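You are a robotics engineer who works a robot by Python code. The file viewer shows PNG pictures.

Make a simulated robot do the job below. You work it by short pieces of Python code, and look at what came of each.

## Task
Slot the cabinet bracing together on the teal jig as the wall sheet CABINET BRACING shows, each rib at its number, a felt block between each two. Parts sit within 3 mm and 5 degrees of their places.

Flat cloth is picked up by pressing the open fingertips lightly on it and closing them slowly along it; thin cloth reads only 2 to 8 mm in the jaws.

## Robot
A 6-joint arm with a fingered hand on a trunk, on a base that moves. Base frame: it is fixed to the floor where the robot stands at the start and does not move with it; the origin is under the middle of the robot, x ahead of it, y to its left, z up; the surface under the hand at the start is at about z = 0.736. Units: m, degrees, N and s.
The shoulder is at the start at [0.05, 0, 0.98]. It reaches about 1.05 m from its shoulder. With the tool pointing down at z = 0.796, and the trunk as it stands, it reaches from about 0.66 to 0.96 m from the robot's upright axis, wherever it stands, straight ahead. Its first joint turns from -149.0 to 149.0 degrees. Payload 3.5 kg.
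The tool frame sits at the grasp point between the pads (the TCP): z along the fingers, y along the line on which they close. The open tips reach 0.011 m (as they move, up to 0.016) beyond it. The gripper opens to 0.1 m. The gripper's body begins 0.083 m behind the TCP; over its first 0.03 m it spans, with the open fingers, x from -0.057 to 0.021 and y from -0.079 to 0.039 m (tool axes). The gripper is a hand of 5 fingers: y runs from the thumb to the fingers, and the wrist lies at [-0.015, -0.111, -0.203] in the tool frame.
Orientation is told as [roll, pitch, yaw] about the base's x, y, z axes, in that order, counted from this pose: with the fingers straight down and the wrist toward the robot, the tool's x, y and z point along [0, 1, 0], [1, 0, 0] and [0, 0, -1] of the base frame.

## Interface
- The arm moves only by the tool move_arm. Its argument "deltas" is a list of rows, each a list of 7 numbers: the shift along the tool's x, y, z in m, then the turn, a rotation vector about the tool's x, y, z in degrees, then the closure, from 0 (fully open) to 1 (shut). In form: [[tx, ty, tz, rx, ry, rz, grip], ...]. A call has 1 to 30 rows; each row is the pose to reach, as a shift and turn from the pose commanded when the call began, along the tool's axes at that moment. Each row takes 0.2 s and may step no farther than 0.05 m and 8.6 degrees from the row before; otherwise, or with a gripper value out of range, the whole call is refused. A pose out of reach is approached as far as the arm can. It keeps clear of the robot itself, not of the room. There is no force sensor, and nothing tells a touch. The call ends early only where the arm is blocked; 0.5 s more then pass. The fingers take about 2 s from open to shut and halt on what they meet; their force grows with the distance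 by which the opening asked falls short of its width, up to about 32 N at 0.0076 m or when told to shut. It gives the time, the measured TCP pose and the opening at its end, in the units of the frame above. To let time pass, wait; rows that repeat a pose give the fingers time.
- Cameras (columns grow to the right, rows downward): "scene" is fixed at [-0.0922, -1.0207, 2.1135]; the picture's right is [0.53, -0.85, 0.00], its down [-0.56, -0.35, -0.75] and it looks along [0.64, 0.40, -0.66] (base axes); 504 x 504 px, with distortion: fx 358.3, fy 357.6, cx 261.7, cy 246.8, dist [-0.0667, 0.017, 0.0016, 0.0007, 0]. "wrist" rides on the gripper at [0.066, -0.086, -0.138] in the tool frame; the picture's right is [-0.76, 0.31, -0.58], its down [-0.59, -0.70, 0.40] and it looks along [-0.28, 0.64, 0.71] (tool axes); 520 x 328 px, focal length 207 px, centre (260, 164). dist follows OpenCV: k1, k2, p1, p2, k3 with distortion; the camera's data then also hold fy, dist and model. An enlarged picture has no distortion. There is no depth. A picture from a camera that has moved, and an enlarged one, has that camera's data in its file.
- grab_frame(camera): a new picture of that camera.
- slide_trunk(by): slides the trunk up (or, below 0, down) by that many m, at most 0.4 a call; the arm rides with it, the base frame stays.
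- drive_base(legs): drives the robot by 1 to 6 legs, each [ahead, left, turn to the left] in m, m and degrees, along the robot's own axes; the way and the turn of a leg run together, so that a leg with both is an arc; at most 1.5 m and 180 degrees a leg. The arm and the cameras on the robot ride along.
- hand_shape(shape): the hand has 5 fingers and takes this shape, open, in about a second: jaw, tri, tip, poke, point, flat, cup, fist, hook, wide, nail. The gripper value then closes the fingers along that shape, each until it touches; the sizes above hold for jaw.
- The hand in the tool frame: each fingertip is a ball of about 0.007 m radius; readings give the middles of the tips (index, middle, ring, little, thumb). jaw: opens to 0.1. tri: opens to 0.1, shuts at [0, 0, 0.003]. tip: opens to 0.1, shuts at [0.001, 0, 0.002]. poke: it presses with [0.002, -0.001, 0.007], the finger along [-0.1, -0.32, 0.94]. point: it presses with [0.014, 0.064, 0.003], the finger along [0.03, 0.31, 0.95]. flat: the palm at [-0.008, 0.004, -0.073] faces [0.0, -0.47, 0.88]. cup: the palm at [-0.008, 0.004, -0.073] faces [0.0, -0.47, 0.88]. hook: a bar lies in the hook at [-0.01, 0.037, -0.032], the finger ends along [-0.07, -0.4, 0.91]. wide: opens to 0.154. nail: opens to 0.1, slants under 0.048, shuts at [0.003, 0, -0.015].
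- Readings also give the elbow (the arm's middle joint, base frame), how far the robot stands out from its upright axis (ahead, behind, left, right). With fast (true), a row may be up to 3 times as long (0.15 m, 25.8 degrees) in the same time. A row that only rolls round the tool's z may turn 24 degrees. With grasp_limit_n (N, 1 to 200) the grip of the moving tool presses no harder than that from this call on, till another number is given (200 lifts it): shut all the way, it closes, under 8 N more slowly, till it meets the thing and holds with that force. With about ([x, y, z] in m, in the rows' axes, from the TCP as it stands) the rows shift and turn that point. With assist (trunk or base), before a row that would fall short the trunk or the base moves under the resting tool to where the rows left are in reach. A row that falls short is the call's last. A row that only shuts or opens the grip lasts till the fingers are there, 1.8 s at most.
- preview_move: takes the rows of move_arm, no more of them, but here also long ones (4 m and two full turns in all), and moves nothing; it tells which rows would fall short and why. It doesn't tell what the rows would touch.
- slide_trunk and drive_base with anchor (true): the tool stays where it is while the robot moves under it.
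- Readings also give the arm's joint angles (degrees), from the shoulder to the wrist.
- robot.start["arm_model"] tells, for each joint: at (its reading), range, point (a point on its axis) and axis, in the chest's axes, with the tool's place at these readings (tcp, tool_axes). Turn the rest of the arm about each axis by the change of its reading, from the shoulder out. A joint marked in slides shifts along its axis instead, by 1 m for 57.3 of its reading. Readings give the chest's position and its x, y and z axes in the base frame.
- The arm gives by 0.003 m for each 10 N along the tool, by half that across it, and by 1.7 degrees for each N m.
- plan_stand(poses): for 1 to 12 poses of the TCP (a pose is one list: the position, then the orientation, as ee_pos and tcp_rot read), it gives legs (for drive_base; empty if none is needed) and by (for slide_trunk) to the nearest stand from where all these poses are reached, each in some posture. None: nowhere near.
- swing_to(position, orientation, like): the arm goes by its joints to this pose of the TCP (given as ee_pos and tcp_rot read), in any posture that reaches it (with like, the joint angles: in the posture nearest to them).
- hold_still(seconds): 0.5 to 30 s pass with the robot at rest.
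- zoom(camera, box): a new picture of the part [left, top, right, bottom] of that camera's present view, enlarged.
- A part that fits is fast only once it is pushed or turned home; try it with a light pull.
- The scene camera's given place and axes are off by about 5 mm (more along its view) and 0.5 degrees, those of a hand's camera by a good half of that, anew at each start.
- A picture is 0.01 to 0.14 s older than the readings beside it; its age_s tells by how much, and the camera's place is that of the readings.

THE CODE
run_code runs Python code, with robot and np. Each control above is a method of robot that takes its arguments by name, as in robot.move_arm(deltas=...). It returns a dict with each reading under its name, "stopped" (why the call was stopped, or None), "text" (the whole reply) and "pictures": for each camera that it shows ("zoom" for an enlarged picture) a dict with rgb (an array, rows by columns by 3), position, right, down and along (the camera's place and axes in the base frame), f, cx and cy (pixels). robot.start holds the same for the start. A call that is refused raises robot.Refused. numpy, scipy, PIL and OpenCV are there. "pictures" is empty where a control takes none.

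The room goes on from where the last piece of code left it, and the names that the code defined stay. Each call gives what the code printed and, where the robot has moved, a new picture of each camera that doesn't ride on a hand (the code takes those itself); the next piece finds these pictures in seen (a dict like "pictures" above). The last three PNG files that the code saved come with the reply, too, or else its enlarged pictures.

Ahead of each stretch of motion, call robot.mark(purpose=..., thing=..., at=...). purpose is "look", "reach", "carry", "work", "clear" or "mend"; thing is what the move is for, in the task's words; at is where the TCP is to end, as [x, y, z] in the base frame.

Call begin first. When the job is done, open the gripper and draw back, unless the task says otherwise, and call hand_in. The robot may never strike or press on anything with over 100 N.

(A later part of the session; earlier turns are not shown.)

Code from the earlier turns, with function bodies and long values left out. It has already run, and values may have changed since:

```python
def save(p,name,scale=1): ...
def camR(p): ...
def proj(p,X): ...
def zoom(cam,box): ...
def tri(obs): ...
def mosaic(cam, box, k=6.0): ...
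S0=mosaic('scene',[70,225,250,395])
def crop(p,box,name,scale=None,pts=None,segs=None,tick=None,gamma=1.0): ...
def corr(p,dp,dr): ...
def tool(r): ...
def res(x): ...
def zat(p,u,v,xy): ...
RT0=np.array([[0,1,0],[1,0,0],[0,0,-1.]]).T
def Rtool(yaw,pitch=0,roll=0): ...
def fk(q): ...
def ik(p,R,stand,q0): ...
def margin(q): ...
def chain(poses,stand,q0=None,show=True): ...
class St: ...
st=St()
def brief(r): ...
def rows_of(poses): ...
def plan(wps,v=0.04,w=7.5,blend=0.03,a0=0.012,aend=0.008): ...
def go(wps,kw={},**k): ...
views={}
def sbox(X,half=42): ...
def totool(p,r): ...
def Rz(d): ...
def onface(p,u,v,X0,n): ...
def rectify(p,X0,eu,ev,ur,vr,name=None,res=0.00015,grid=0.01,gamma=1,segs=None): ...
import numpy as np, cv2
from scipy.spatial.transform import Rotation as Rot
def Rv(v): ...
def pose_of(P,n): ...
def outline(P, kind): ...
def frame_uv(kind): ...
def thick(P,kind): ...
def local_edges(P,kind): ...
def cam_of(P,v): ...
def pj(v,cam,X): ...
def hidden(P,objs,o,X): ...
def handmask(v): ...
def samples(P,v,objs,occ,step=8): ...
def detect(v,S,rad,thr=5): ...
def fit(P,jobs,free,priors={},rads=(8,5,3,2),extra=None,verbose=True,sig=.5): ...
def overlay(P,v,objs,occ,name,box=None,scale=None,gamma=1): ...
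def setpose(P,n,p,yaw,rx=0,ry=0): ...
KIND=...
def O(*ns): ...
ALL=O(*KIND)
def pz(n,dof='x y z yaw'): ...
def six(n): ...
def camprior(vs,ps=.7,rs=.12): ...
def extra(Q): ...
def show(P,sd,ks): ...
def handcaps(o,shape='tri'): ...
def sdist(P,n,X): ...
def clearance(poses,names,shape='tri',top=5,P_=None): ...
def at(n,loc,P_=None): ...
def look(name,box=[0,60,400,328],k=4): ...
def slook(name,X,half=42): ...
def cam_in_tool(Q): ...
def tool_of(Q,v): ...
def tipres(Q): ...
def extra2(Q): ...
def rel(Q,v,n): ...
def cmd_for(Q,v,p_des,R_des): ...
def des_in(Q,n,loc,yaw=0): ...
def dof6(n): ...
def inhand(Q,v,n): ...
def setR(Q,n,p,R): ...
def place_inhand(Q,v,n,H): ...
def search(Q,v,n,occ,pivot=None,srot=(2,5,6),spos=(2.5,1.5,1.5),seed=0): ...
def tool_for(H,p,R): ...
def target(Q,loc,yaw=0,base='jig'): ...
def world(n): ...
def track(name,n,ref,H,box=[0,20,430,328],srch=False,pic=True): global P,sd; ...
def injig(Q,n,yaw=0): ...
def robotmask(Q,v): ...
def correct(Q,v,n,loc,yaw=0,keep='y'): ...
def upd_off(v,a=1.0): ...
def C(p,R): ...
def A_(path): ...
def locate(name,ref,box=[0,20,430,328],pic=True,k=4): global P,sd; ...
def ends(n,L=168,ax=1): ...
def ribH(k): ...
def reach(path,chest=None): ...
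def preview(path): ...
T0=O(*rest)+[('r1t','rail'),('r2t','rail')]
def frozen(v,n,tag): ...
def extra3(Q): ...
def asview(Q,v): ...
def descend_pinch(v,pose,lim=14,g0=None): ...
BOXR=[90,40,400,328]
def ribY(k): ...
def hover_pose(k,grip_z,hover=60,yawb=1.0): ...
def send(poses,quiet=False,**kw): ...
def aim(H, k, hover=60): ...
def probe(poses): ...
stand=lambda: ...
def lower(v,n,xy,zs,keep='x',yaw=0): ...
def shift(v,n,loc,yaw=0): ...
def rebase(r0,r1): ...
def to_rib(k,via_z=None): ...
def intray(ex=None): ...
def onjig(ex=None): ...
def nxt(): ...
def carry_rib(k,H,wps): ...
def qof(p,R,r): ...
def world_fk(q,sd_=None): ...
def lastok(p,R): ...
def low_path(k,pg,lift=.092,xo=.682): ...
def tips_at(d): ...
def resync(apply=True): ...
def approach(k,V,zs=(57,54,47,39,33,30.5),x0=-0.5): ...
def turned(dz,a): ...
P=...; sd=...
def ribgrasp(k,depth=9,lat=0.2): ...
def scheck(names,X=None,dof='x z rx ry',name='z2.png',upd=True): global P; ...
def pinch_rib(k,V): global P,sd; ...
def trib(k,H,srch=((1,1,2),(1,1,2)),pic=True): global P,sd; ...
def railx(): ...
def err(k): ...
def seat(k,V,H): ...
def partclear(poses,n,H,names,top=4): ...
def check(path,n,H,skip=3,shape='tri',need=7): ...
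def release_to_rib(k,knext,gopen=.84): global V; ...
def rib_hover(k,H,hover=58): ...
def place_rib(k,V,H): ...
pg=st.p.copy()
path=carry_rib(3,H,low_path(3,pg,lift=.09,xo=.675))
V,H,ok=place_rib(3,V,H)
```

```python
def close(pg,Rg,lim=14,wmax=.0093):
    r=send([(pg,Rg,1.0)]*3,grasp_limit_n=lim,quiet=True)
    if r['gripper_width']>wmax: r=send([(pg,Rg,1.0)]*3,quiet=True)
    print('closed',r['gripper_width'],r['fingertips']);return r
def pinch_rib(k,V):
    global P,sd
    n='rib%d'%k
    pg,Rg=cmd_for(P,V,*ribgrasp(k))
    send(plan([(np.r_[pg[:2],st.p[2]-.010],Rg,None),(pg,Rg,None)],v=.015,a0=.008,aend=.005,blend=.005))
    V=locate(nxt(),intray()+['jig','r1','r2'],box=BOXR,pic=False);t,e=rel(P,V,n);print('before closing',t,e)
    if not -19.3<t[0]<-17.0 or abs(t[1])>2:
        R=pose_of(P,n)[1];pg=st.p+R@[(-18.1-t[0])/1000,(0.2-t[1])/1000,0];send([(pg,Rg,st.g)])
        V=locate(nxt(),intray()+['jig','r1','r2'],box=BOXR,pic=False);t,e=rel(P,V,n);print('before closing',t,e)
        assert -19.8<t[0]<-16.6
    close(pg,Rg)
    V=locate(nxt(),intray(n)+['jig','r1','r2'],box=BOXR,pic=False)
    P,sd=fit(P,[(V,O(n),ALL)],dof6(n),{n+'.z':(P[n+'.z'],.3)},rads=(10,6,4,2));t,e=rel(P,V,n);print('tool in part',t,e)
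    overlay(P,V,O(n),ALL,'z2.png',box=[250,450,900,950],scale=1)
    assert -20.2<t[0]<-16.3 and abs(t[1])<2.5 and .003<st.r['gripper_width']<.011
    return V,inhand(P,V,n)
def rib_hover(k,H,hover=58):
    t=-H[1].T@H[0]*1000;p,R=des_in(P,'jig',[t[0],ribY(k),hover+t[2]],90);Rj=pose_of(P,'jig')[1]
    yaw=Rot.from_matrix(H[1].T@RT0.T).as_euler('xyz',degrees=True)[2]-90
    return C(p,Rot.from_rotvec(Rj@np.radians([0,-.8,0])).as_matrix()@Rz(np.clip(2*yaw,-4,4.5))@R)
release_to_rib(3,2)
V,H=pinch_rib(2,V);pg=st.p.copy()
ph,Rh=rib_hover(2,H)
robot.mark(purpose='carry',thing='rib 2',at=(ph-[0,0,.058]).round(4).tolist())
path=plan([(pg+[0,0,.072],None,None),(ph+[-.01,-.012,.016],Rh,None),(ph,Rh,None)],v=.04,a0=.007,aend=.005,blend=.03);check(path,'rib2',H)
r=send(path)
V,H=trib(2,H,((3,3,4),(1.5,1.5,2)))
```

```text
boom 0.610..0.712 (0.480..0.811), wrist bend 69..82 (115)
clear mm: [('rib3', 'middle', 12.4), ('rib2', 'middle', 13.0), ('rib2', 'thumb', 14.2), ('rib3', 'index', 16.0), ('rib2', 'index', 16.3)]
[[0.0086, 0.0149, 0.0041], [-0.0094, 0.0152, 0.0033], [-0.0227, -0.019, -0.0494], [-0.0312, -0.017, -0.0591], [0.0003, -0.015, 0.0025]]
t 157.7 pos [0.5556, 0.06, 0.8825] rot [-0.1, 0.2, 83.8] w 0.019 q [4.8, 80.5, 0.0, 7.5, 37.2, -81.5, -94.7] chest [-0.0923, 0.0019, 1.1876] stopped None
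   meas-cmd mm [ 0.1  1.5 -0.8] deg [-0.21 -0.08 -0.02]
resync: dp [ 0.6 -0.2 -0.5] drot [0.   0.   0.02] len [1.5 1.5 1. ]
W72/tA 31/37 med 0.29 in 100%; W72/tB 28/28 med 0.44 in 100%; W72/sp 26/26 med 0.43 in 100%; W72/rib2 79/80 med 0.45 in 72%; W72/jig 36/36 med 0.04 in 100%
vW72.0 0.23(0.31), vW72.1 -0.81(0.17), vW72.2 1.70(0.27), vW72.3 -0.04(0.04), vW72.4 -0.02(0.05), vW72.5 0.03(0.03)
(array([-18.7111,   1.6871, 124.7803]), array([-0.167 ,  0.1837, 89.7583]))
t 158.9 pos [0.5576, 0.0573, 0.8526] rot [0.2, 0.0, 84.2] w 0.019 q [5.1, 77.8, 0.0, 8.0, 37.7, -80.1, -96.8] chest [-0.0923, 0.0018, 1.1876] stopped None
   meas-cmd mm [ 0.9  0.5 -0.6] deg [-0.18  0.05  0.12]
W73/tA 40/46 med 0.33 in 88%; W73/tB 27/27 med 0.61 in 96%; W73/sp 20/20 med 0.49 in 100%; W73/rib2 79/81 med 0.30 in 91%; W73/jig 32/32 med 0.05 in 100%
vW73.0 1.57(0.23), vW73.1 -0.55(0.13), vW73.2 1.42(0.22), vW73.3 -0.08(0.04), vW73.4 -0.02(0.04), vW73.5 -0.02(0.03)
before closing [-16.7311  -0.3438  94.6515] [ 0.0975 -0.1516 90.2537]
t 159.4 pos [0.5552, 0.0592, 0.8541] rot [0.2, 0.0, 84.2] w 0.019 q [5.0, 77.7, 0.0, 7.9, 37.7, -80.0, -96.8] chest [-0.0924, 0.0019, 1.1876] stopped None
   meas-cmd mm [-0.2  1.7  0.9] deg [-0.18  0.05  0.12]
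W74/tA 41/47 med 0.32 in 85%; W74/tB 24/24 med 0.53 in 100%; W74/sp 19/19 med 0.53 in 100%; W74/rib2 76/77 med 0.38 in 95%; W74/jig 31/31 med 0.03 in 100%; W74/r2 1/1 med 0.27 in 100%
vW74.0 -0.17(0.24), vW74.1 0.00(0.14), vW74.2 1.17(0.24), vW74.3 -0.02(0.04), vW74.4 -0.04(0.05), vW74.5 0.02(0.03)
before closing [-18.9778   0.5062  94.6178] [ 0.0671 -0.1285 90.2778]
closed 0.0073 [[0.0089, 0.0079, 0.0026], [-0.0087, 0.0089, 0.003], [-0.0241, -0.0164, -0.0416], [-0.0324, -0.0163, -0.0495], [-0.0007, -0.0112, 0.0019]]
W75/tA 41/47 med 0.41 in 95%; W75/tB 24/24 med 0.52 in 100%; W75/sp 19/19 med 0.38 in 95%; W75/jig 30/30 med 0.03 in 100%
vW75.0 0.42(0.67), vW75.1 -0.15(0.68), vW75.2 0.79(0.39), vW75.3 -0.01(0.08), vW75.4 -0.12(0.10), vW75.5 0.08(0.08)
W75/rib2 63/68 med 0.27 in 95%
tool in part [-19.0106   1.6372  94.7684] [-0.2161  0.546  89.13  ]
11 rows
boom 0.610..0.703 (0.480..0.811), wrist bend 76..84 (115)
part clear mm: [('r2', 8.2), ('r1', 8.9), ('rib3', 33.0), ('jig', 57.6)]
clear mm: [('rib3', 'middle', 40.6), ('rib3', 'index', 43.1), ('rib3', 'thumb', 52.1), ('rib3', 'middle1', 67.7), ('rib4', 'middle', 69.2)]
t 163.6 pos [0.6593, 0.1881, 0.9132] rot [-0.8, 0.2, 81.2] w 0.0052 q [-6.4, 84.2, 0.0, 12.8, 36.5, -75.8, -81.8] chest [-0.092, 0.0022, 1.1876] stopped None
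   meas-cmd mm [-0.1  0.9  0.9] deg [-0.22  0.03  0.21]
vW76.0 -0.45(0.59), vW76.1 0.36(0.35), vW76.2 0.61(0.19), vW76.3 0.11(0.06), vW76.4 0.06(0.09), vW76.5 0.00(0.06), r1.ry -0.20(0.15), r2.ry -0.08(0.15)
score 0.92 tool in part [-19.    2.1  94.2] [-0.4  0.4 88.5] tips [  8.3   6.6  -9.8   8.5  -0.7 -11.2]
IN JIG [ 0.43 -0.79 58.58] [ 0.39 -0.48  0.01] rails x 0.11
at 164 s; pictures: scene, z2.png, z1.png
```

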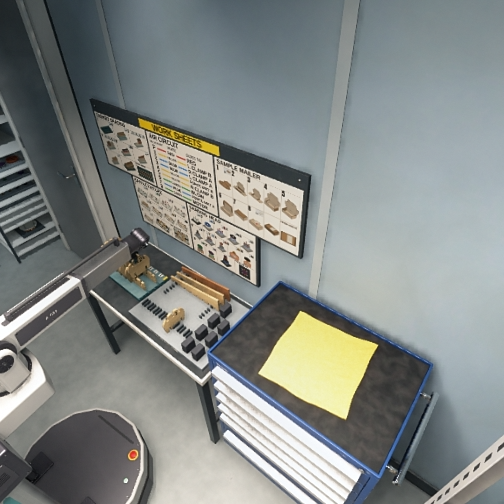

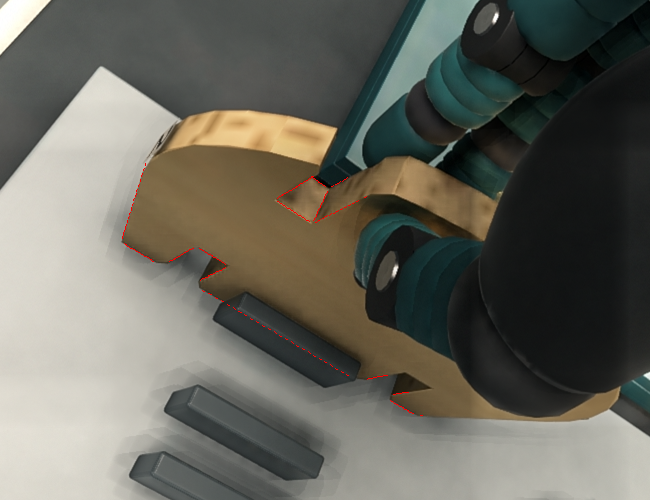

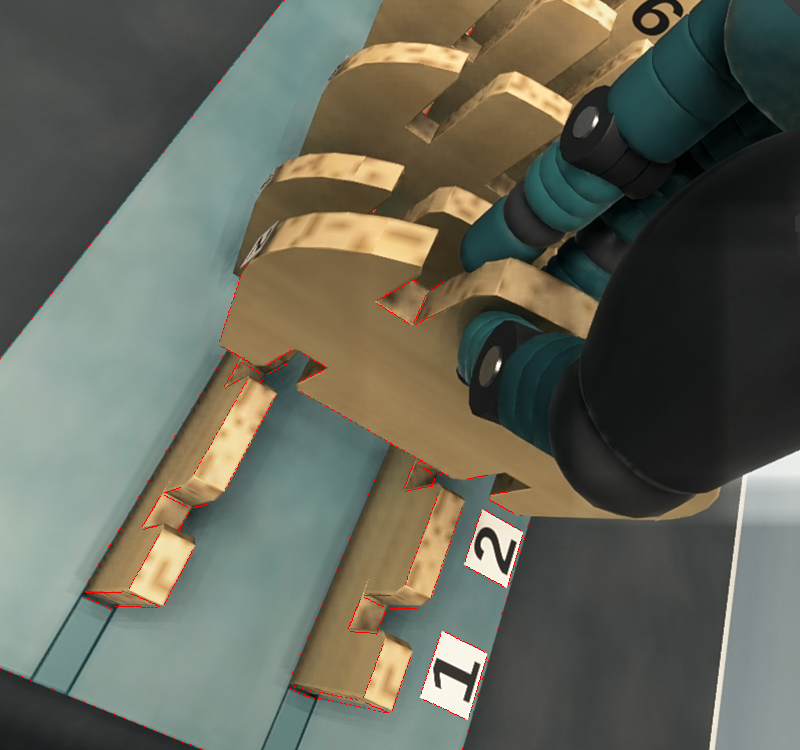

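```python
V,H,ok=place_rib(2,V,H);print(ok)
```

```text
vW77.0 -0.27(0.55), vW77.1 0.00(0.32), vW77.2 -0.44(0.18), vW77.3 0.06(0.06), vW77.4 0.17(0.09), vW77.5 -0.04(0.06), r1.ry -0.17(0.15), r2.ry 0.01(0.16)
score 0.77 tool in part [-19.4   2.   94.6] [-0.7  0.4 87.4] tips [  8.3   6.6  -9.8   8.5  -1.4 -11.1]
IN JIG [ 0.15 -0.03 29.85] [ 0.51 -0.29  1.13] rails x 0.14
vW78.0 -0.57(0.50), vW78.1 0.97(0.28), vW78.2 -0.65(0.17), vW78.3 -0.00(0.05), vW78.4 0.06(0.09), vW78.5 -0.03(0.06), r1.ry -0.17(0.14), r2.ry -0.06(0.15)
score 0.75 tool in part [-19.5   1.9  94.8] [-0.9  0.5 87.8] tips [  8.3   6.6  -9.8   8.5  -1.4 -11.1]
IN JIG [ 0.24  1.05 18.35] [ 0.57 -0.08  0.66] rails x 0.12
t 167.5 pos [0.6593, 0.187, 0.8548] rot [-0.9, 0.1, 81.2] w 0.0048 q [-6.3, 79.6, 0.0, 13.3, 37.4, -72.0, -84.8] chest [-0.092, 0.0022, 1.1876] stopped None
   meas-cmd mm [ 0.2 -0.9  0.8] deg [-0.14 -0.08  0.21]
vW79.0 -0.32(0.45), vW79.1 0.05(0.23), vW79.2 0.34(0.15), vW79.3 -0.03(0.05), vW79.4 -0.02(0.08), vW79.5 -0.03(0.06), r1.ry -0.05(0.15), r2.ry 0.03(0.14)
score 0.64 tool in part [-19.3   2.8  93.7] [-0.7  1.7 89.3] tips [  8.3   6.6  -9.8   8.5  -1.4 -11.1]
IN JIG [0.49 0.1  1.31] [ 1.71 -0.25 -0.87] rails x 0.18
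True
at 168 s; pictures: scene, z1.png
```

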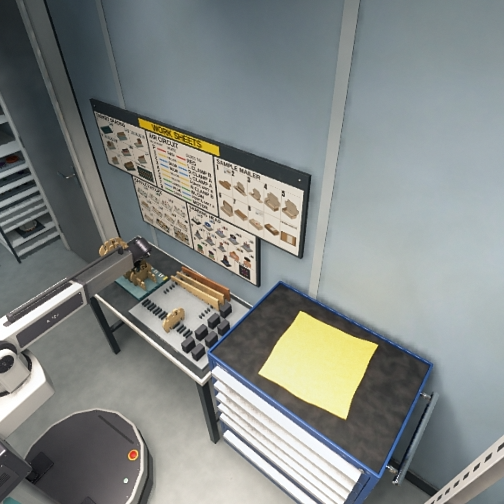

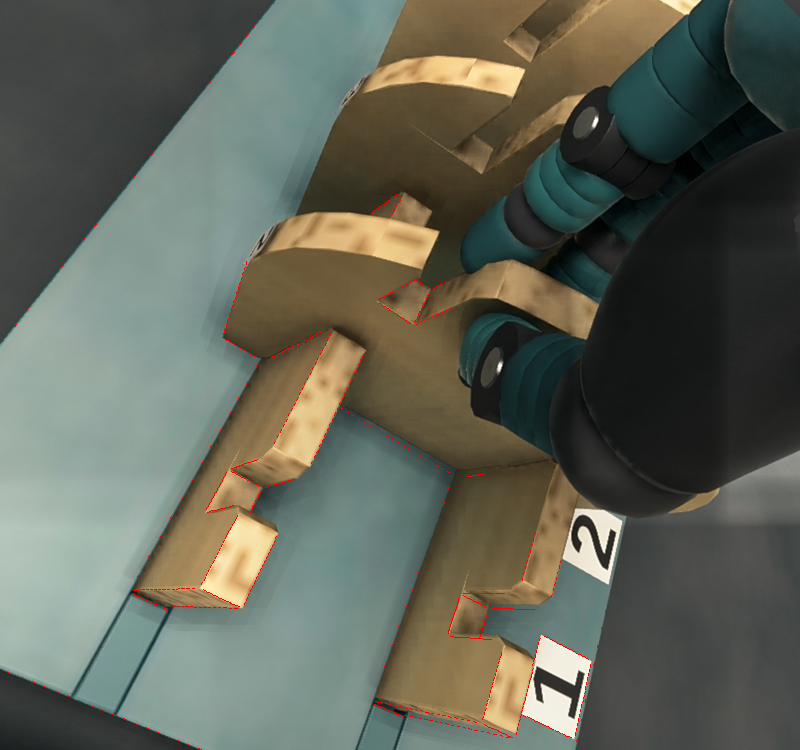

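```python
release_to_rib(2,1)
S=scheck(['rib2','rib3','rib4','rib5','rib6','rib7','rib8'],at('jig',[0,20,60]),upd=False,name='z3.png')
V,H=pinch_rib(1,V);pg=st.p.copy()
ph,Rh=rib_hover(1,H)
robot.mark(purpose='carry',thing='rib 1',at=(ph-[0,0,.058]).round(4).tolist())
path=plan([(pg+[0,0,.07],None,None),(ph+[-.012,-.035,.018],Rh,None),(ph,Rh,None)],v=.045,a0=.007,aend=.005,blend=.03);check(path,'rib1',H)
r=send(path)
V,H=trib(1,H,((3,3,4),(1.5,1.5,2)))
```

```text
boom 0.630..0.709 (0.480..0.811), wrist bend 73..93 (115)
clear mm: [('rib2', 'middle', 13.0), ('rib1', 'middle', 13.0), ('rib1', 'thumb', 14.2), ('rib1', 'index', 16.3), ('rib2', 'index', 16.8)]
[[0.0096, 0.0147, 0.0043], [-0.0084, 0.0138, 0.0031], [-0.0241, -0.0184, -0.0459], [-0.0324, -0.0172, -0.0571], [-0.0001, -0.0166, 0.0022]]
t 172.0 pos [0.5318, -0.151, 0.877] rot [-0.2, -0.1, 83.7] w 0.0189 q [24.4, 80.4, 0.0, 9.4, 35.0, -92.9, -110.5] chest [-0.0927, 0.0007, 1.1867] stopped None
   meas-cmd mm [-0.9 -0.7 -0.3] deg [ 0.08 -0.21 -0.07]
resync: dp [ 0.1 -0.   0.8] drot [-0.    0.    0.01] len [1.5 1.5 1. ]
W80/tA 41/41 med 0.46 in 100%; W80/tB 24/24 med 0.60 in 100%; W80/sp 13/13 med 0.39 in 100%; W80/rib1 76/77 med 0.25 in 78%; W80/jig 34/34 med 0.10 in 100%
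vW80.0 0.69(0.29), vW80.1 -0.59(0.16), vW80.2 0.82(0.25), vW80.3 -0.00(0.04), vW80.4 0.05(0.05), vW80.5 0.01(0.04)
(array([-18.2699,  -0.7142, 118.4261]), array([-0.3206, -0.2457, 89.9551]))
rib2 [  -0.  -105.     0.4] [0.7 0.2 0. ] sd [np.float64(0.7), np.float64(1.0), np.float64(0.8), np.float64(0.6)]
rib3 [  0.5 -63.    0.4] [-0.2 -0.2  0. ] sd [np.float64(0.5), np.float64(0.9), np.float64(0.7), np.float64(0.5)]
rib4 [  0.3 -21.    0.4] [-0.6 -0.2  0. ] sd [np.float64(0.5), np.float64(0.9), np.float64(0.7), np.float64(0.4)]
rib5 [ 0.7 21.1  0.8] [-0.3 -0.1  0. ] sd [np.float64(0.5), np.float64(1.0), np.float64(0.7), np.float64(0.4)]
rib6 [ 0.8 63.1  0.4] [-0.9 -0.3  0. ] sd [np.float64(0.5), np.float64(1.0), np.float64(0.7), np.float64(0.4)]
rib7 [  0.9 105.1   0.6] [-0.7 -0.2  0. ] sd [np.float64(0.6), np.float64(1.3), np.float64(0.8), np.float64(0.4)]
rib8 [  0.8 147.1   0.5] [-0.1 -0.1  0. ] sd [np.float64(0.5), np.float64(1.3), np.float64(0.7), np.float64(0.4)]
t 173.1 pos [0.5329, -0.1486, 0.8485] rot [0.1, 0.3, 83.7] w 0.0189 q [24.1, 78.0, 0.0, 9.7, 34.6, -90.9, -111.4] chest [-0.0927, 0.0007, 1.1867] stopped None
   meas-cmd mm [-0.2  0.8 -0.3] deg [-0.07 -0.21 -0.13]
W82/tA 36/36 med 0.40 in 92%; W82/tB 8/8 med 0.50 in 75%; W82/rib1 72/73 med 0.25 in 94%; W82/jig 34/34 med 0.13 in 100%; W82/r2 36/36 med 0.47 in 81%
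vW82.0 0.33(0.23), vW82.1 -0.33(0.12), vW82.2 -0.46(0.21), vW82.3 0.04(0.03), vW82.4 -0.00(0.04), vW82.5 0.02(0.03)
before closing [-18.355    0.9256  89.7282] [ 0.0638  0.1305 89.9568]
closed 0.0058 [[0.009, 0.0097, 0.0026], [-0.0091, 0.0089, 0.0028], [-0.0228, -0.0172, -0.0435], [-0.0326, -0.0173, -0.052], [0.0, -0.0101, 0.0021]]
W83/tA 36/36 med 0.30 in 78%; W83/tB 8/8 med 0.24 in 75%; W83/jig 35/35 med 0.03 in 100%; W83/r2 36/36 med 0.48 in 78%
vW83.0 0.32(0.73), vW83.1 -1.03(0.56), vW83.2 -0.67(0.33), vW83.3 -0.04(0.07), vW83.4 -0.02(0.11), vW83.5 0.06(0.06)
W83/rib1 62/63 med 0.33 in 90%
tool in part [-18.5608   0.969   90.1535] [-0.0379  0.0203 89.0306]
14 rows
boom 0.637..0.696 (0.480..0.811), wrist bend 77..95 (115)
part clear mm: [('r2', 8.1), ('r1', 9.1), ('rib2', 33.1), ('jig', 57.6)]
clear mm: [('rib2', 'middle', 41.7), ('rib2', 'index', 44.2), ('rib2', 'thumb', 53.0), ('rib2', 'middle1', 69.2), ('rib3', 'middle', 70.1)]
t 177.9 pos [0.6546, 0.1453, 0.908] rot [-0.8, 0.3, 80.5] w 0.0039 q [-2.9, 83.8, 0.0, 12.3, 36.8, -77.1, -84.4] chest [-0.093, 0.0004, 1.1845] stopped None
   meas-cmd mm [ 0.1 -0.2  0.3] deg [-0.32  0.05 -0.29]
vW84.0 0.65(0.62), vW84.1 -0.52(0.40), vW84.2 1.43(0.23), vW84.3 0.05(0.07), vW84.4 0.06(0.10), vW84.5 0.02(0.06), r1.ry -0.32(0.19), r2.ry -0.08(0.18)
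score 0.88 tool in part [-19.1   1.4  89.7] [-1.4 -0.5 88.6] tips [  9.1   7.8  -9.1   8.9  -0.6 -10.7]
IN JIG [-1.06 -2.26 58.33] [-0.46  0.53 -0.75] rails x 0.07
at 178 s; pictures: scene, z3.png, z2.png, z1.png
```

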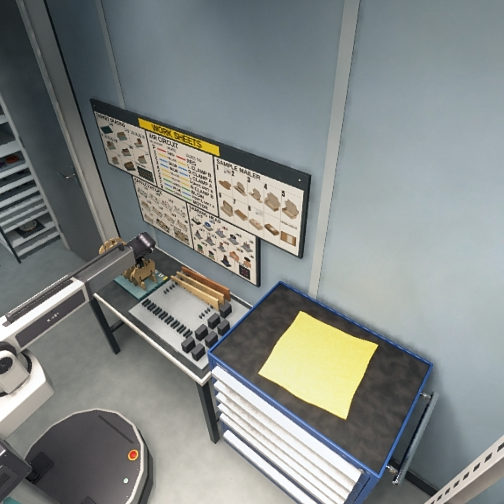

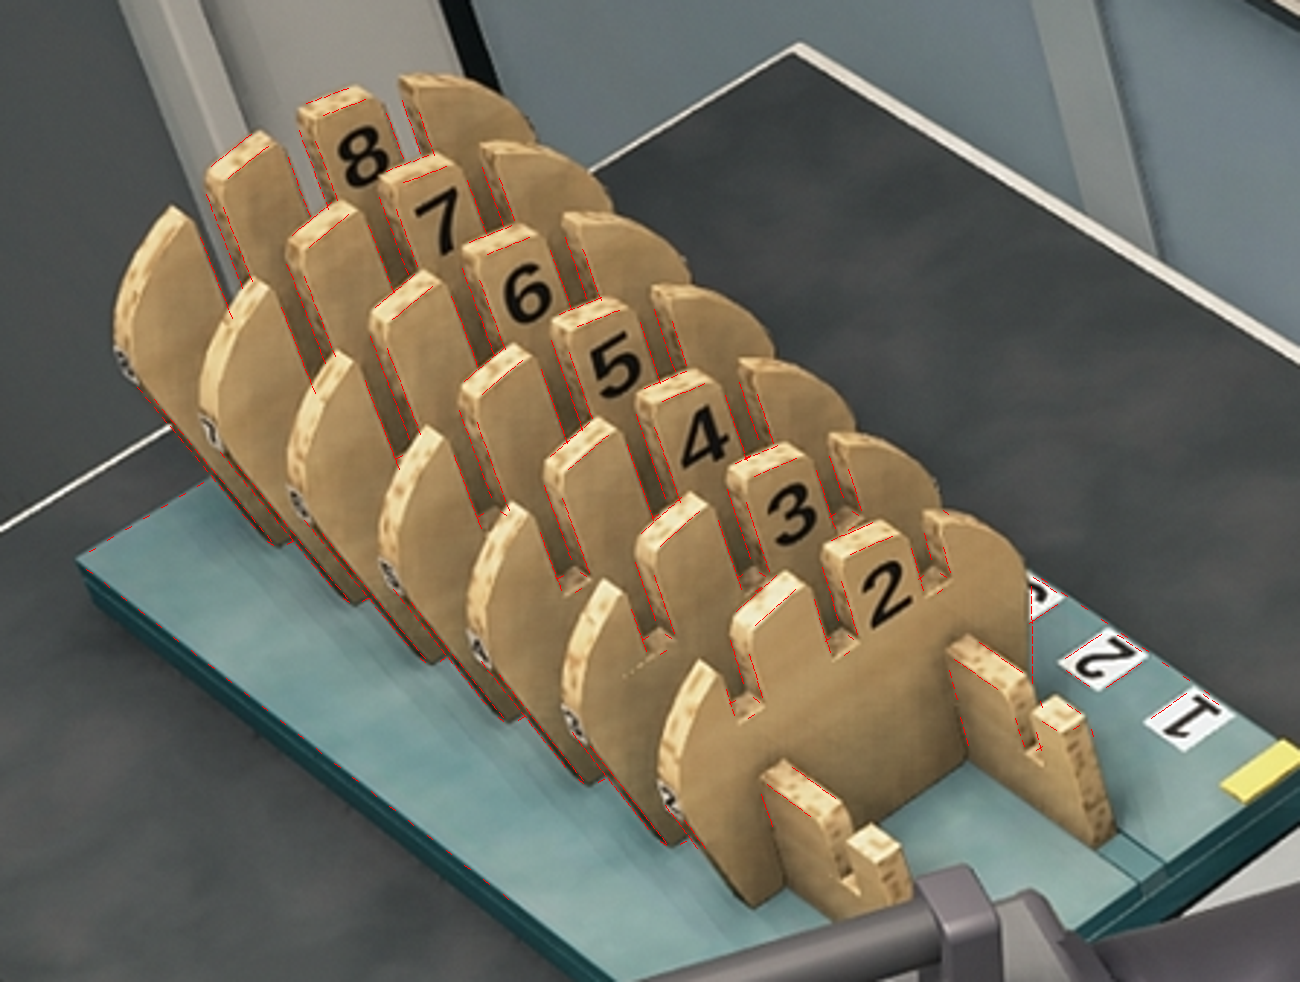

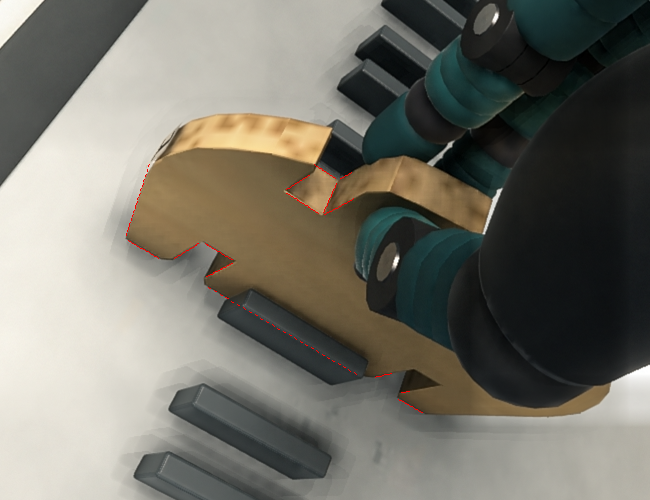

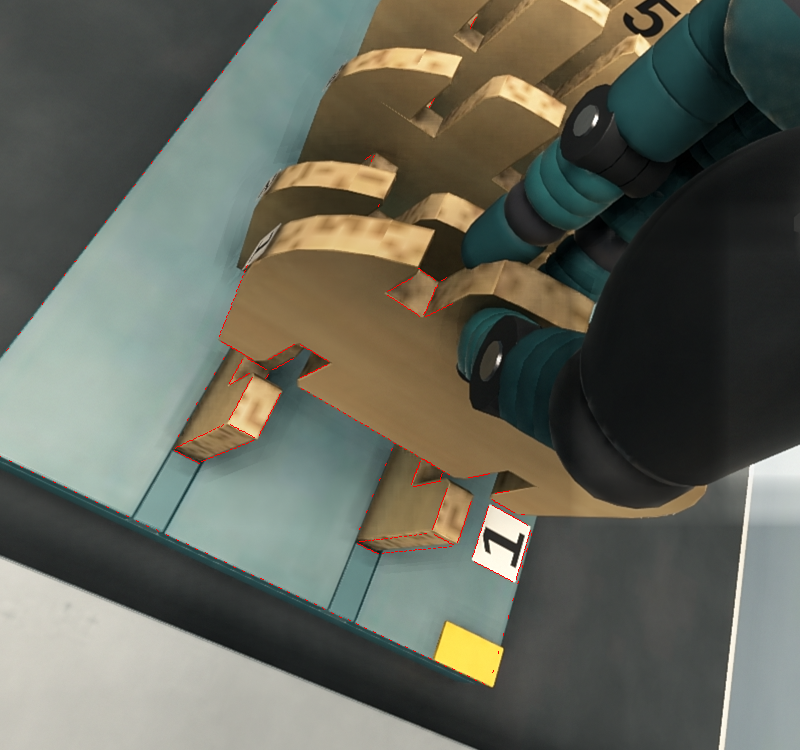

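```python
V,H,ok=place_rib(1,V,H);print(ok)
```

```text
vW85.0 1.30(0.60), vW85.1 0.36(0.35), vW85.2 0.23(0.22), vW85.3 -0.02(0.06), vW85.4 0.11(0.10), vW85.5 0.03(0.07), r1.ry -0.41(0.20), r2.ry -0.20(0.19)
score 0.79 tool in part [-19.    1.2  90.1] [-1.9 -0.7 88.1] tips [  9.1   7.8  -9.1   8.9  -0.6 -10.7]
IN JIG [ 0.2  -1.11 29.01] [-0.63  0.94 -0.27] rails x 0.01
vW86.0 0.07(0.55), vW86.1 -0.59(0.32), vW86.2 0.40(0.21), vW86.3 -0.01(0.06), vW86.4 0.01(0.10), vW86.5 0.09(0.06), r1.ry -2.28(0.29), r2.ry -0.02(0.19)
score 0.71 tool in part [-19.6   1.4  90.6] [-2.2 -0.5 88.2] tips [  9.1   7.8 -10.9   7.4  -1.1 -10.2]
IN JIG [ 0.44  0.4  18.63] [-0.46  1.28 -0.28] rails x -0.46
t 181.8 pos [0.6556, 0.1474, 0.85] rot [-0.9, 0.1, 80.7] w 0.0033 q [-3.1, 79.1, 0.0, 12.9, 37.6, -73.3, -87.3] chest [-0.0932, 0.0004, 1.1846] stopped None
   meas-cmd mm [-0.2 -0.7 -0.2] deg [-0.14 -0.08 -0.09]
vW87.0 -0.60(0.52), vW87.1 -0.61(0.35), vW87.2 0.48(0.28), vW87.3 -0.02(0.06), vW87.4 0.01(0.10), vW87.5 0.07(0.08), r1.ry -1.61(0.38), r2.ry 0.48(0.18)
score 0.53 tool in part [-19.    2.1  89.5] [-1.1 -0.1 88.4] tips [  9.1   7.8 -10.9   7.4   0.5 -10.9]
IN JIG [ 0.83 -0.17  1.36] [-0.08  0.21 -0.55] rails x -0.13
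Traceback (most recent call last):
  File "code88", line 2, in <module>
    V,H,ok=place_rib(1,V,H);print(ok)
           ~~~~~~~~~^^^^^^^
  File "code82", line 12, in place_rib
    return seat(k,V,H)
  File "code79", line 21, in seat
    V,H=trib(k,H);return V,H,injig(P,n)[0][2]<2.0
        ~~~~^^^^^
  File "code78", line 11, in trib
    assert s>.55
           ^^^^^
AssertionError
at 182 s; pictures: scene, z1.png
```

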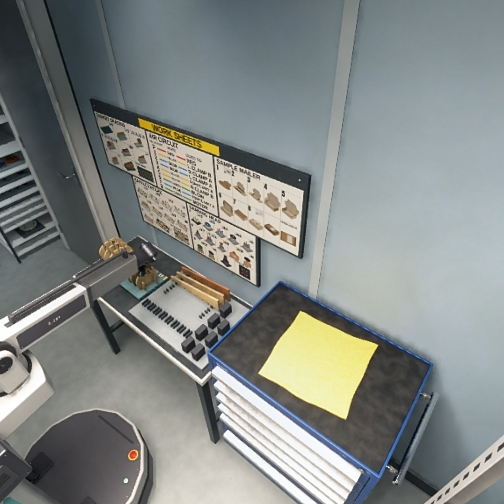

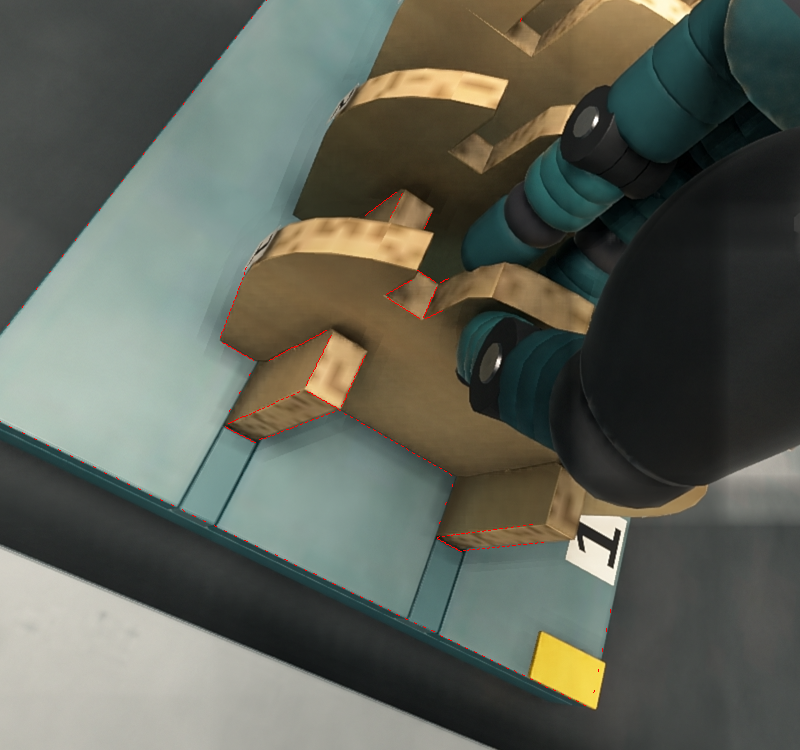

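```python
robot.mark(purpose='clear',thing='rib 1',at=(st.p+[0,-.03,.06]).round(4).tolist())
setR(P,'rib1',*target(P,[0.3,ribY(1),0.3]));P['r1.ry']=0;P['r2.ry']=0
r=send([(st.p,st.R,.84)],quiet=True);print(r['fingertips']);T=np.array(r['fingertips']);assert T[:2,1].min()>.0105 and T[4,1]<-.012
p0=st.p.copy()
path=plan([(p0+[0,-.002,.045],None,.84),(np.array([.66,.0,.93]),Rtool(45),.5)],blend=.025,v=.04);reach(path);clearance(A_(path[1:]),list(KIND))
r=send(path)
robot.mark(purpose='reach',thing='felt block',at=at('b1',[0,0,49]).round(4).tolist())
r=robot.hand_shape(shape='tip');print(r['text']);st.r=r;st.g=0.0
zh=zoom('scene',sbox(st.p+[-.03,0,.06]));save(zh,'z1.png',2)
V=look(nxt(),[0,0,520,328],3);save(V,'z2.png')
```

```text
[[0.0087, 0.0154, 0.0039], [-0.0078, 0.015, 0.004], [-0.0245, -0.0181, -0.0451], [-0.0333, -0.016, -0.0531], [-0.0005, -0.0171, 0.0031]]
boom 0.643..0.704 (0.480..0.811), wrist bend 65..76 (115)
clear mm: [('rib1', 'middle', 16.2), ('rib1', 'thumb', 18.9), ('rib1', 'index', 19.8), ('rib2', 'middle', 20.6), ('rib2', 'index', 22.3)]
t 185.6 pos [0.6587, 0.0006, 0.9309] rot [-0.2, 0.1, 45.0] w 0.0474 q [7.8, 85.2, 0.0, 9.3, 32.0, -64.7, -61.8] chest [-0.0932, 0.0001, 1.1845] stopped None
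   meas-cmd mm [-1.3  0.6  0.9] deg [-0.21 -0.07  0.  ]
clock: 186.5
ee_pos: [0.6587, 0.0008, 0.9309]
tcp_rot: [-0.1, 0.1, 45.2]
gripper_width: 0.1
shape: tip
fingertips: [[0.0018, 0.0552, 0.0001], [-0.0099, -0.0093, -0.0265], [-0.0244, -0.0169, -0.0401], [-0.0327, -0.0159, -0.0487], [0.0003, -0.0571, 0.004]]
joint angles: [7.8, 85.2, 0.0, 9.3, 32.0, -64.7, -61.8]
elbow: [0.4935, -0.0753, 1.1433]
trunk travel left (down, up): [-0.682, 0.028]
robot x, y, heading: [-0.0917, -0.0008, -0.1]
stands out: [0.811, 0.314, 0.31, 0.31]
chest position: [-0.0932, -0.0, 1.1845]
chest axes: [[1.0, -0.0025, 0.0005], [0.0025, 1.0, -0.0005], [-0.0004, 0.0005, 1.0]]
at 186 s; pictures: scene, z1.png, z2.png
```

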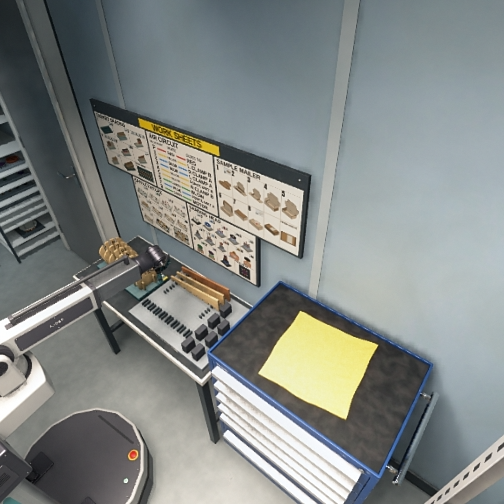

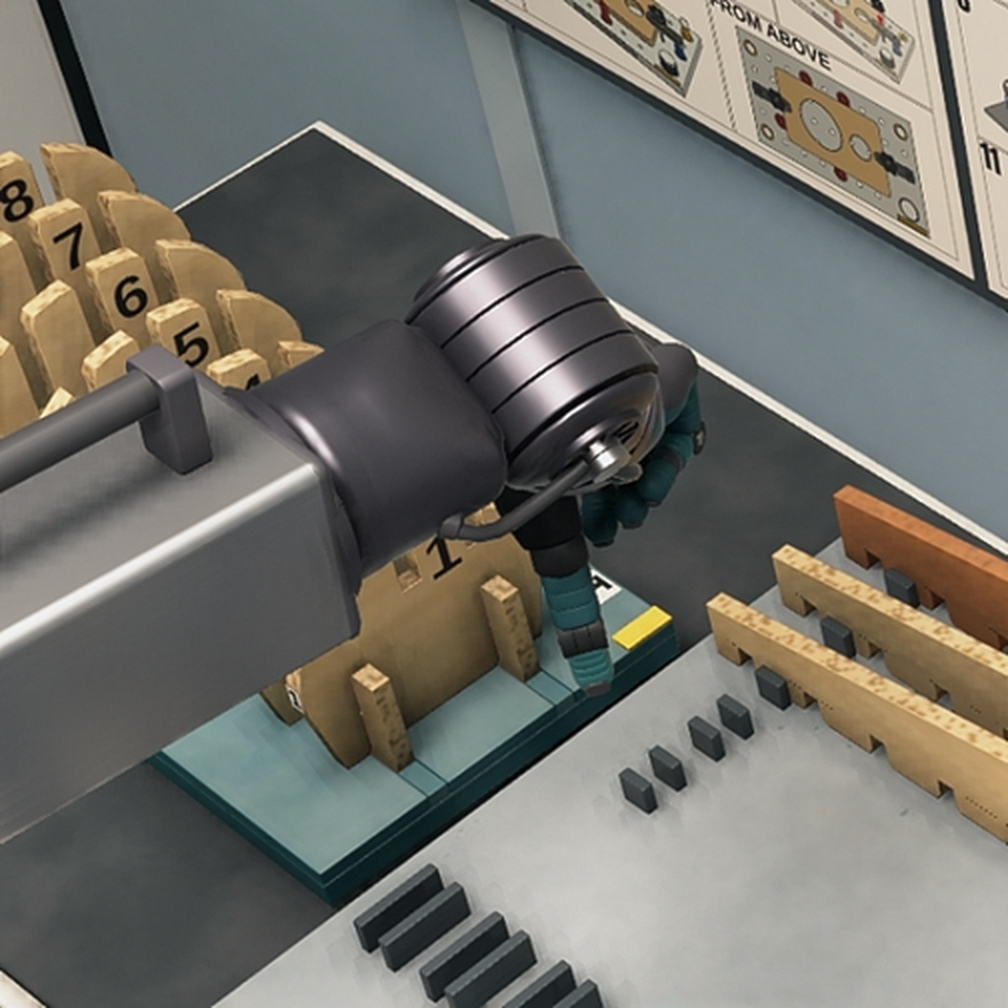

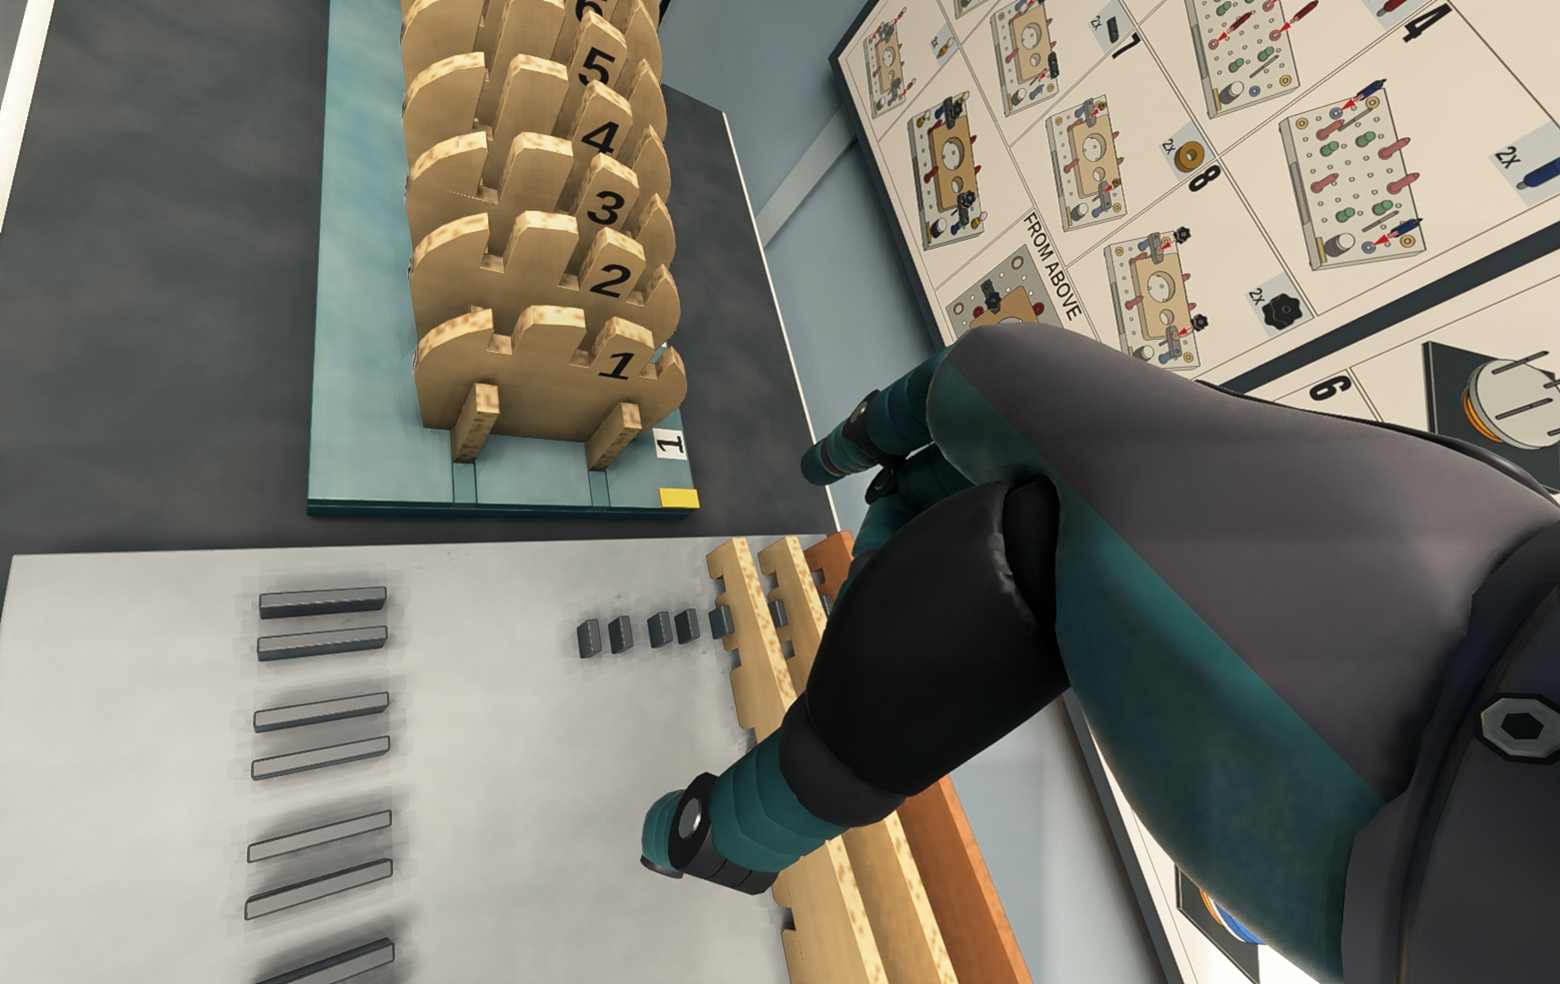

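```python
resync();V['cmd']=(st.p.copy(),st.R.copy())
P,sd=fit(P,[(V,O('jig','r1','r2','tA','tB'),ALL)],six('v'+V['name']),{k:(0,1.2 if i<3 else .15) for i,k in enumerate(six('v'+V['name']))},rads=(10,6,3,2))
S=slook('S'+nxt()[1:],at('jig',[0,20,60]),42);robotmask(P,S)
def fitribs(vs,ks=range(1,9),dof='y rx x',quiet=False):
    global P
    for k in ks:
        n='rib%d'%k;c=target(P,[0.3,ribY(k),.3])[0]*1000
        pr={n+'.x':(c[0],.6),n+'.y':(c[1],.35),n+'.rx':(0,1.2),n+'.z':(c[2],.7),n+'.yaw':(P['jig.yaw'],.5),n+'.ry':(0,.4)}
        P,sd=fit(P,[(v,O(n),ALL) for v in vs],pz(n,dof),pr,rads=(6,4,2),verbose=False);pos,e=injig(P,n)
        if not quiet: print(n,(pos-[0,ribY(k),0]).round(1),e.round(2),'sd rx %.2f'%sd[n+'.rx'])
fitribs([V,S])
BL=['b%d'%i for i in range(7)]
vb=[views[n] for n in('W54','W56','W57')]
P,sd=fit(P,[(S0,O(*BL),T0)]+[(v,O(*BL),O(*BL)) for v in vb],sum([pz(n,'x y yaw') for n in BL],[])+['BL','BT','BH'],{n+'.yaw':(-6.3,.7) for n in BL},rads=(6,4,2),verbose=False)
show(P,sd,['BL','BT','BH'])
for n in BL: show(P,sd,pz(n))
def handcaps(o,shape='tri'):
    e=o-.024
    T=np.array([0,-(o/2+.008),.003]);IP=np.array([0,-.034-e*.33,-.018]);M=np.array([0,-.044-e*.13,-.048]);C_=np.array([-.003,-.052,-.09])
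    caps=[('thumb',T,IP,.008,.0095),('thumb1',IP,M,.0095,.0125),('thenar',M,C_,.0125,.016)]
    tri=shape=='tri';I=np.array([.0086 if tri else .0018,o/2+.007,.004]);IPp=np.array([.010 if tri else .007,.030+e*.2,-.035]);IM=np.array([.012,.012,-.075])
    caps+=[('index',I,IPp,.007,.009),('index1',IPp,IM,.009,.010)]
    if tri: Mi=np.array([-.0086,o/2+.007,.0044]);MP=np.array([-.010,.041+e*.25,-.036])
    else: Mi=np.array([-.010,-.009,-.0265]);MP=np.array([-.010,.036,-.034])
    caps+=[('middle',Mi,MP,.007,.009),('middle1',MP,np.array([-.010,.022,-.08]),.009,.010)]
    caps+=[('ring',np.array([-.024,-.017,-.040]),np.array([-.029,.026,-.039]),.007,.0085),('little',np.array([-.033,-.017,-.048]),np.array([-.044,.013,-.045]),.0065,.008)]
    for x in(-.045,-.025,-.005,.010): caps.append(('palm',np.array([x,.012,-.080]),np.array([x*.8,-.07,-.127]),.012,.012))
    caps.append(('wrist',np.array([-.015,-.07,-.15]),np.array([-.015,-.111,-.203]),.045,.06))
    caps.append(('camera',np.array([.066,-.086,-.138]),np.array([.03,-.086,-.15]),.02,.02))
    return caps
def bgrasp(n): return des_in(P,n,[0.5,-1.0,P['BH']-2.5],0)
g,Rg=C(*bgrasp('b1'));GB=.36
path=plan([(g+[0.005,0.04,.06],Rg,GB),(g+[0,0,.028],Rg,GB)],blend=.03,v=.045,w=8)
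reach(path);clearance(A_(path),list(KIND),'tip');clearance([(*bgrasp('b1'),GB)],list(KIND),'tip')
r=send(path);print(r['fingertips'])
BOXB=[60,60,400,328]
def bintray(ex=None): return [n for n in BL if pose_of(P,n)[0][1]<0 and n!=ex]
V=locate(nxt(),['tA','tB','sp']+bintray(),box=BOXB);print(rel(P,V,'b1'))
```

```text
resync: dp [-0.4 -0.2  0.6] drot [-0.01 -0.   -0.01] len [1.5 1.5 1. ]
W88/jig 65/66 med 0.08 in 100%; W88/r1 19/19 med 0.36 in 84%; W88/r2 21/22 med 0.42 in 86%; W88/tA 56/60 med 0.17 in 100%; W88/tB 31/31 med 0.20 in 97%
rib1 [0.9 0.1 0.3] [-0.06  0.   -0.  ] sd rx 0.17
rib2 [0.3 0.  0.3] [-1.65  0.    0.  ] sd rx 0.26
rib3 [0.2 0.  0.3] [-0.24  0.    0.  ] sd rx 0.26
rib4 [ 0.1 -0.   0.3] [-0.14  0.   -0.  ] sd rx 0.26
rib5 [0.5 0.  0.3] [-0.48  0.    0.  ] sd rx 0.32
rib6 [0.3 0.  0.3] [-0.71  0.    0.  ] sd rx 0.38
rib7 [0.5 0.  0.3] [-0.32  0.   -0.  ] sd rx 0.44
rib8 [0.6 0.  0.3] [-0.11  0.   -0.  ] sd rx 0.39
BL 52.66(0.07), BT 29.43(0.03), BH 53.41(0.12)
b0.x 490.10(0.05), b0.y -286.83(0.02), b0.z 758.67(0.00), b0.yaw -6.18(0.06)
b1.x 569.82(0.07), b1.y -295.60(0.02), b1.z 758.67(0.00), b1.yaw -6.00(0.06)
b2.x 648.07(0.16), b2.y -304.34(0.04), b2.z 758.68(0.00), b2.yaw -5.46(0.12)
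b3.x 728.88(0.37), b3.y -312.93(0.20), b3.z 758.67(0.00), b3.yaw -5.98(0.46)
b4.x 483.56(0.22), b4.y -346.35(0.04), b4.z 758.67(0.00), b4.yaw -6.27(0.09)
b5.x 563.37(0.34), b5.y -354.90(0.25), b5.z 758.67(0.00), b5.yaw -6.15(0.56)
b6.x 642.88(0.37), b6.y -363.67(0.24), b6.z 758.67(0.00), b6.yaw -6.05(0.54)
boom 0.580..0.637 (0.480..0.811), wrist bend 44..64 (115)
clear mm: [('b2', 'index', 18.1), ('b1', 'thumb', 18.1), ('b1', 'index', 18.2), ('b0', 'thumb', 18.7), ('b0', 'thumb1', 34.6)]
clear mm: [('b0', 'thumb', 3.1), ('b1', 'thumb', 5.2), ('b2', 'index', 5.8), ('b1', 'index', 5.8), ('b0', 'thumb1', 7.6)]
t 189.2 pos [0.5722, -0.2968, 0.8366] rot [0.2, 0.0, -6.1] w 0.0651 q [30.8, 75.8, 0.0, 7.0, 21.7, -43.5, -36.2] chest [-0.0928, -0.0002, 1.1865] stopped None
   meas-cmd mm [ 1.5 -0.2 -0.5] deg [ 0.2  -0.02 -0.1 ]
[[0.0009, 0.0393, 0.0046], [-0.009, -0.0117, -0.0324], [-0.023, -0.0163, -0.0409], [-0.0331, -0.0151, -0.0493], [-0.0005, -0.0398, 0.0031]]
W90/tA 70/79 med 0.77 in 54%; W90/tB 11/11 med 0.75 in 55%; W90/sp 3/3 med 1.79 in 0%; W90/b0 69/71 med 0.17 in 78%; W90/b1 86/102 med 0.44 in 78%; W90/b2 55/78 med 0.70 in 65%; W90/b3 81/83 med 0.54 in 77%; W90/b4 44/48 med 0.48 in 68%; W90/b5 7/13 med 0.61 in 71%; W90/b6 17/21 med 0.49 in 88%
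vW90.0 3.16(0.16), vW90.1 1.02(0.20), vW90.2 1.74(0.09), vW90.3 0.11(0.04), vW90.4 -0.56(0.04), vW90.5 0.57(0.03)
(array([ 2.6045, -1.5366, 77.4799]), array([ 0.9329, -0.193 , -0.2075]))
at 189 s; pictures: scene, z1.png
```

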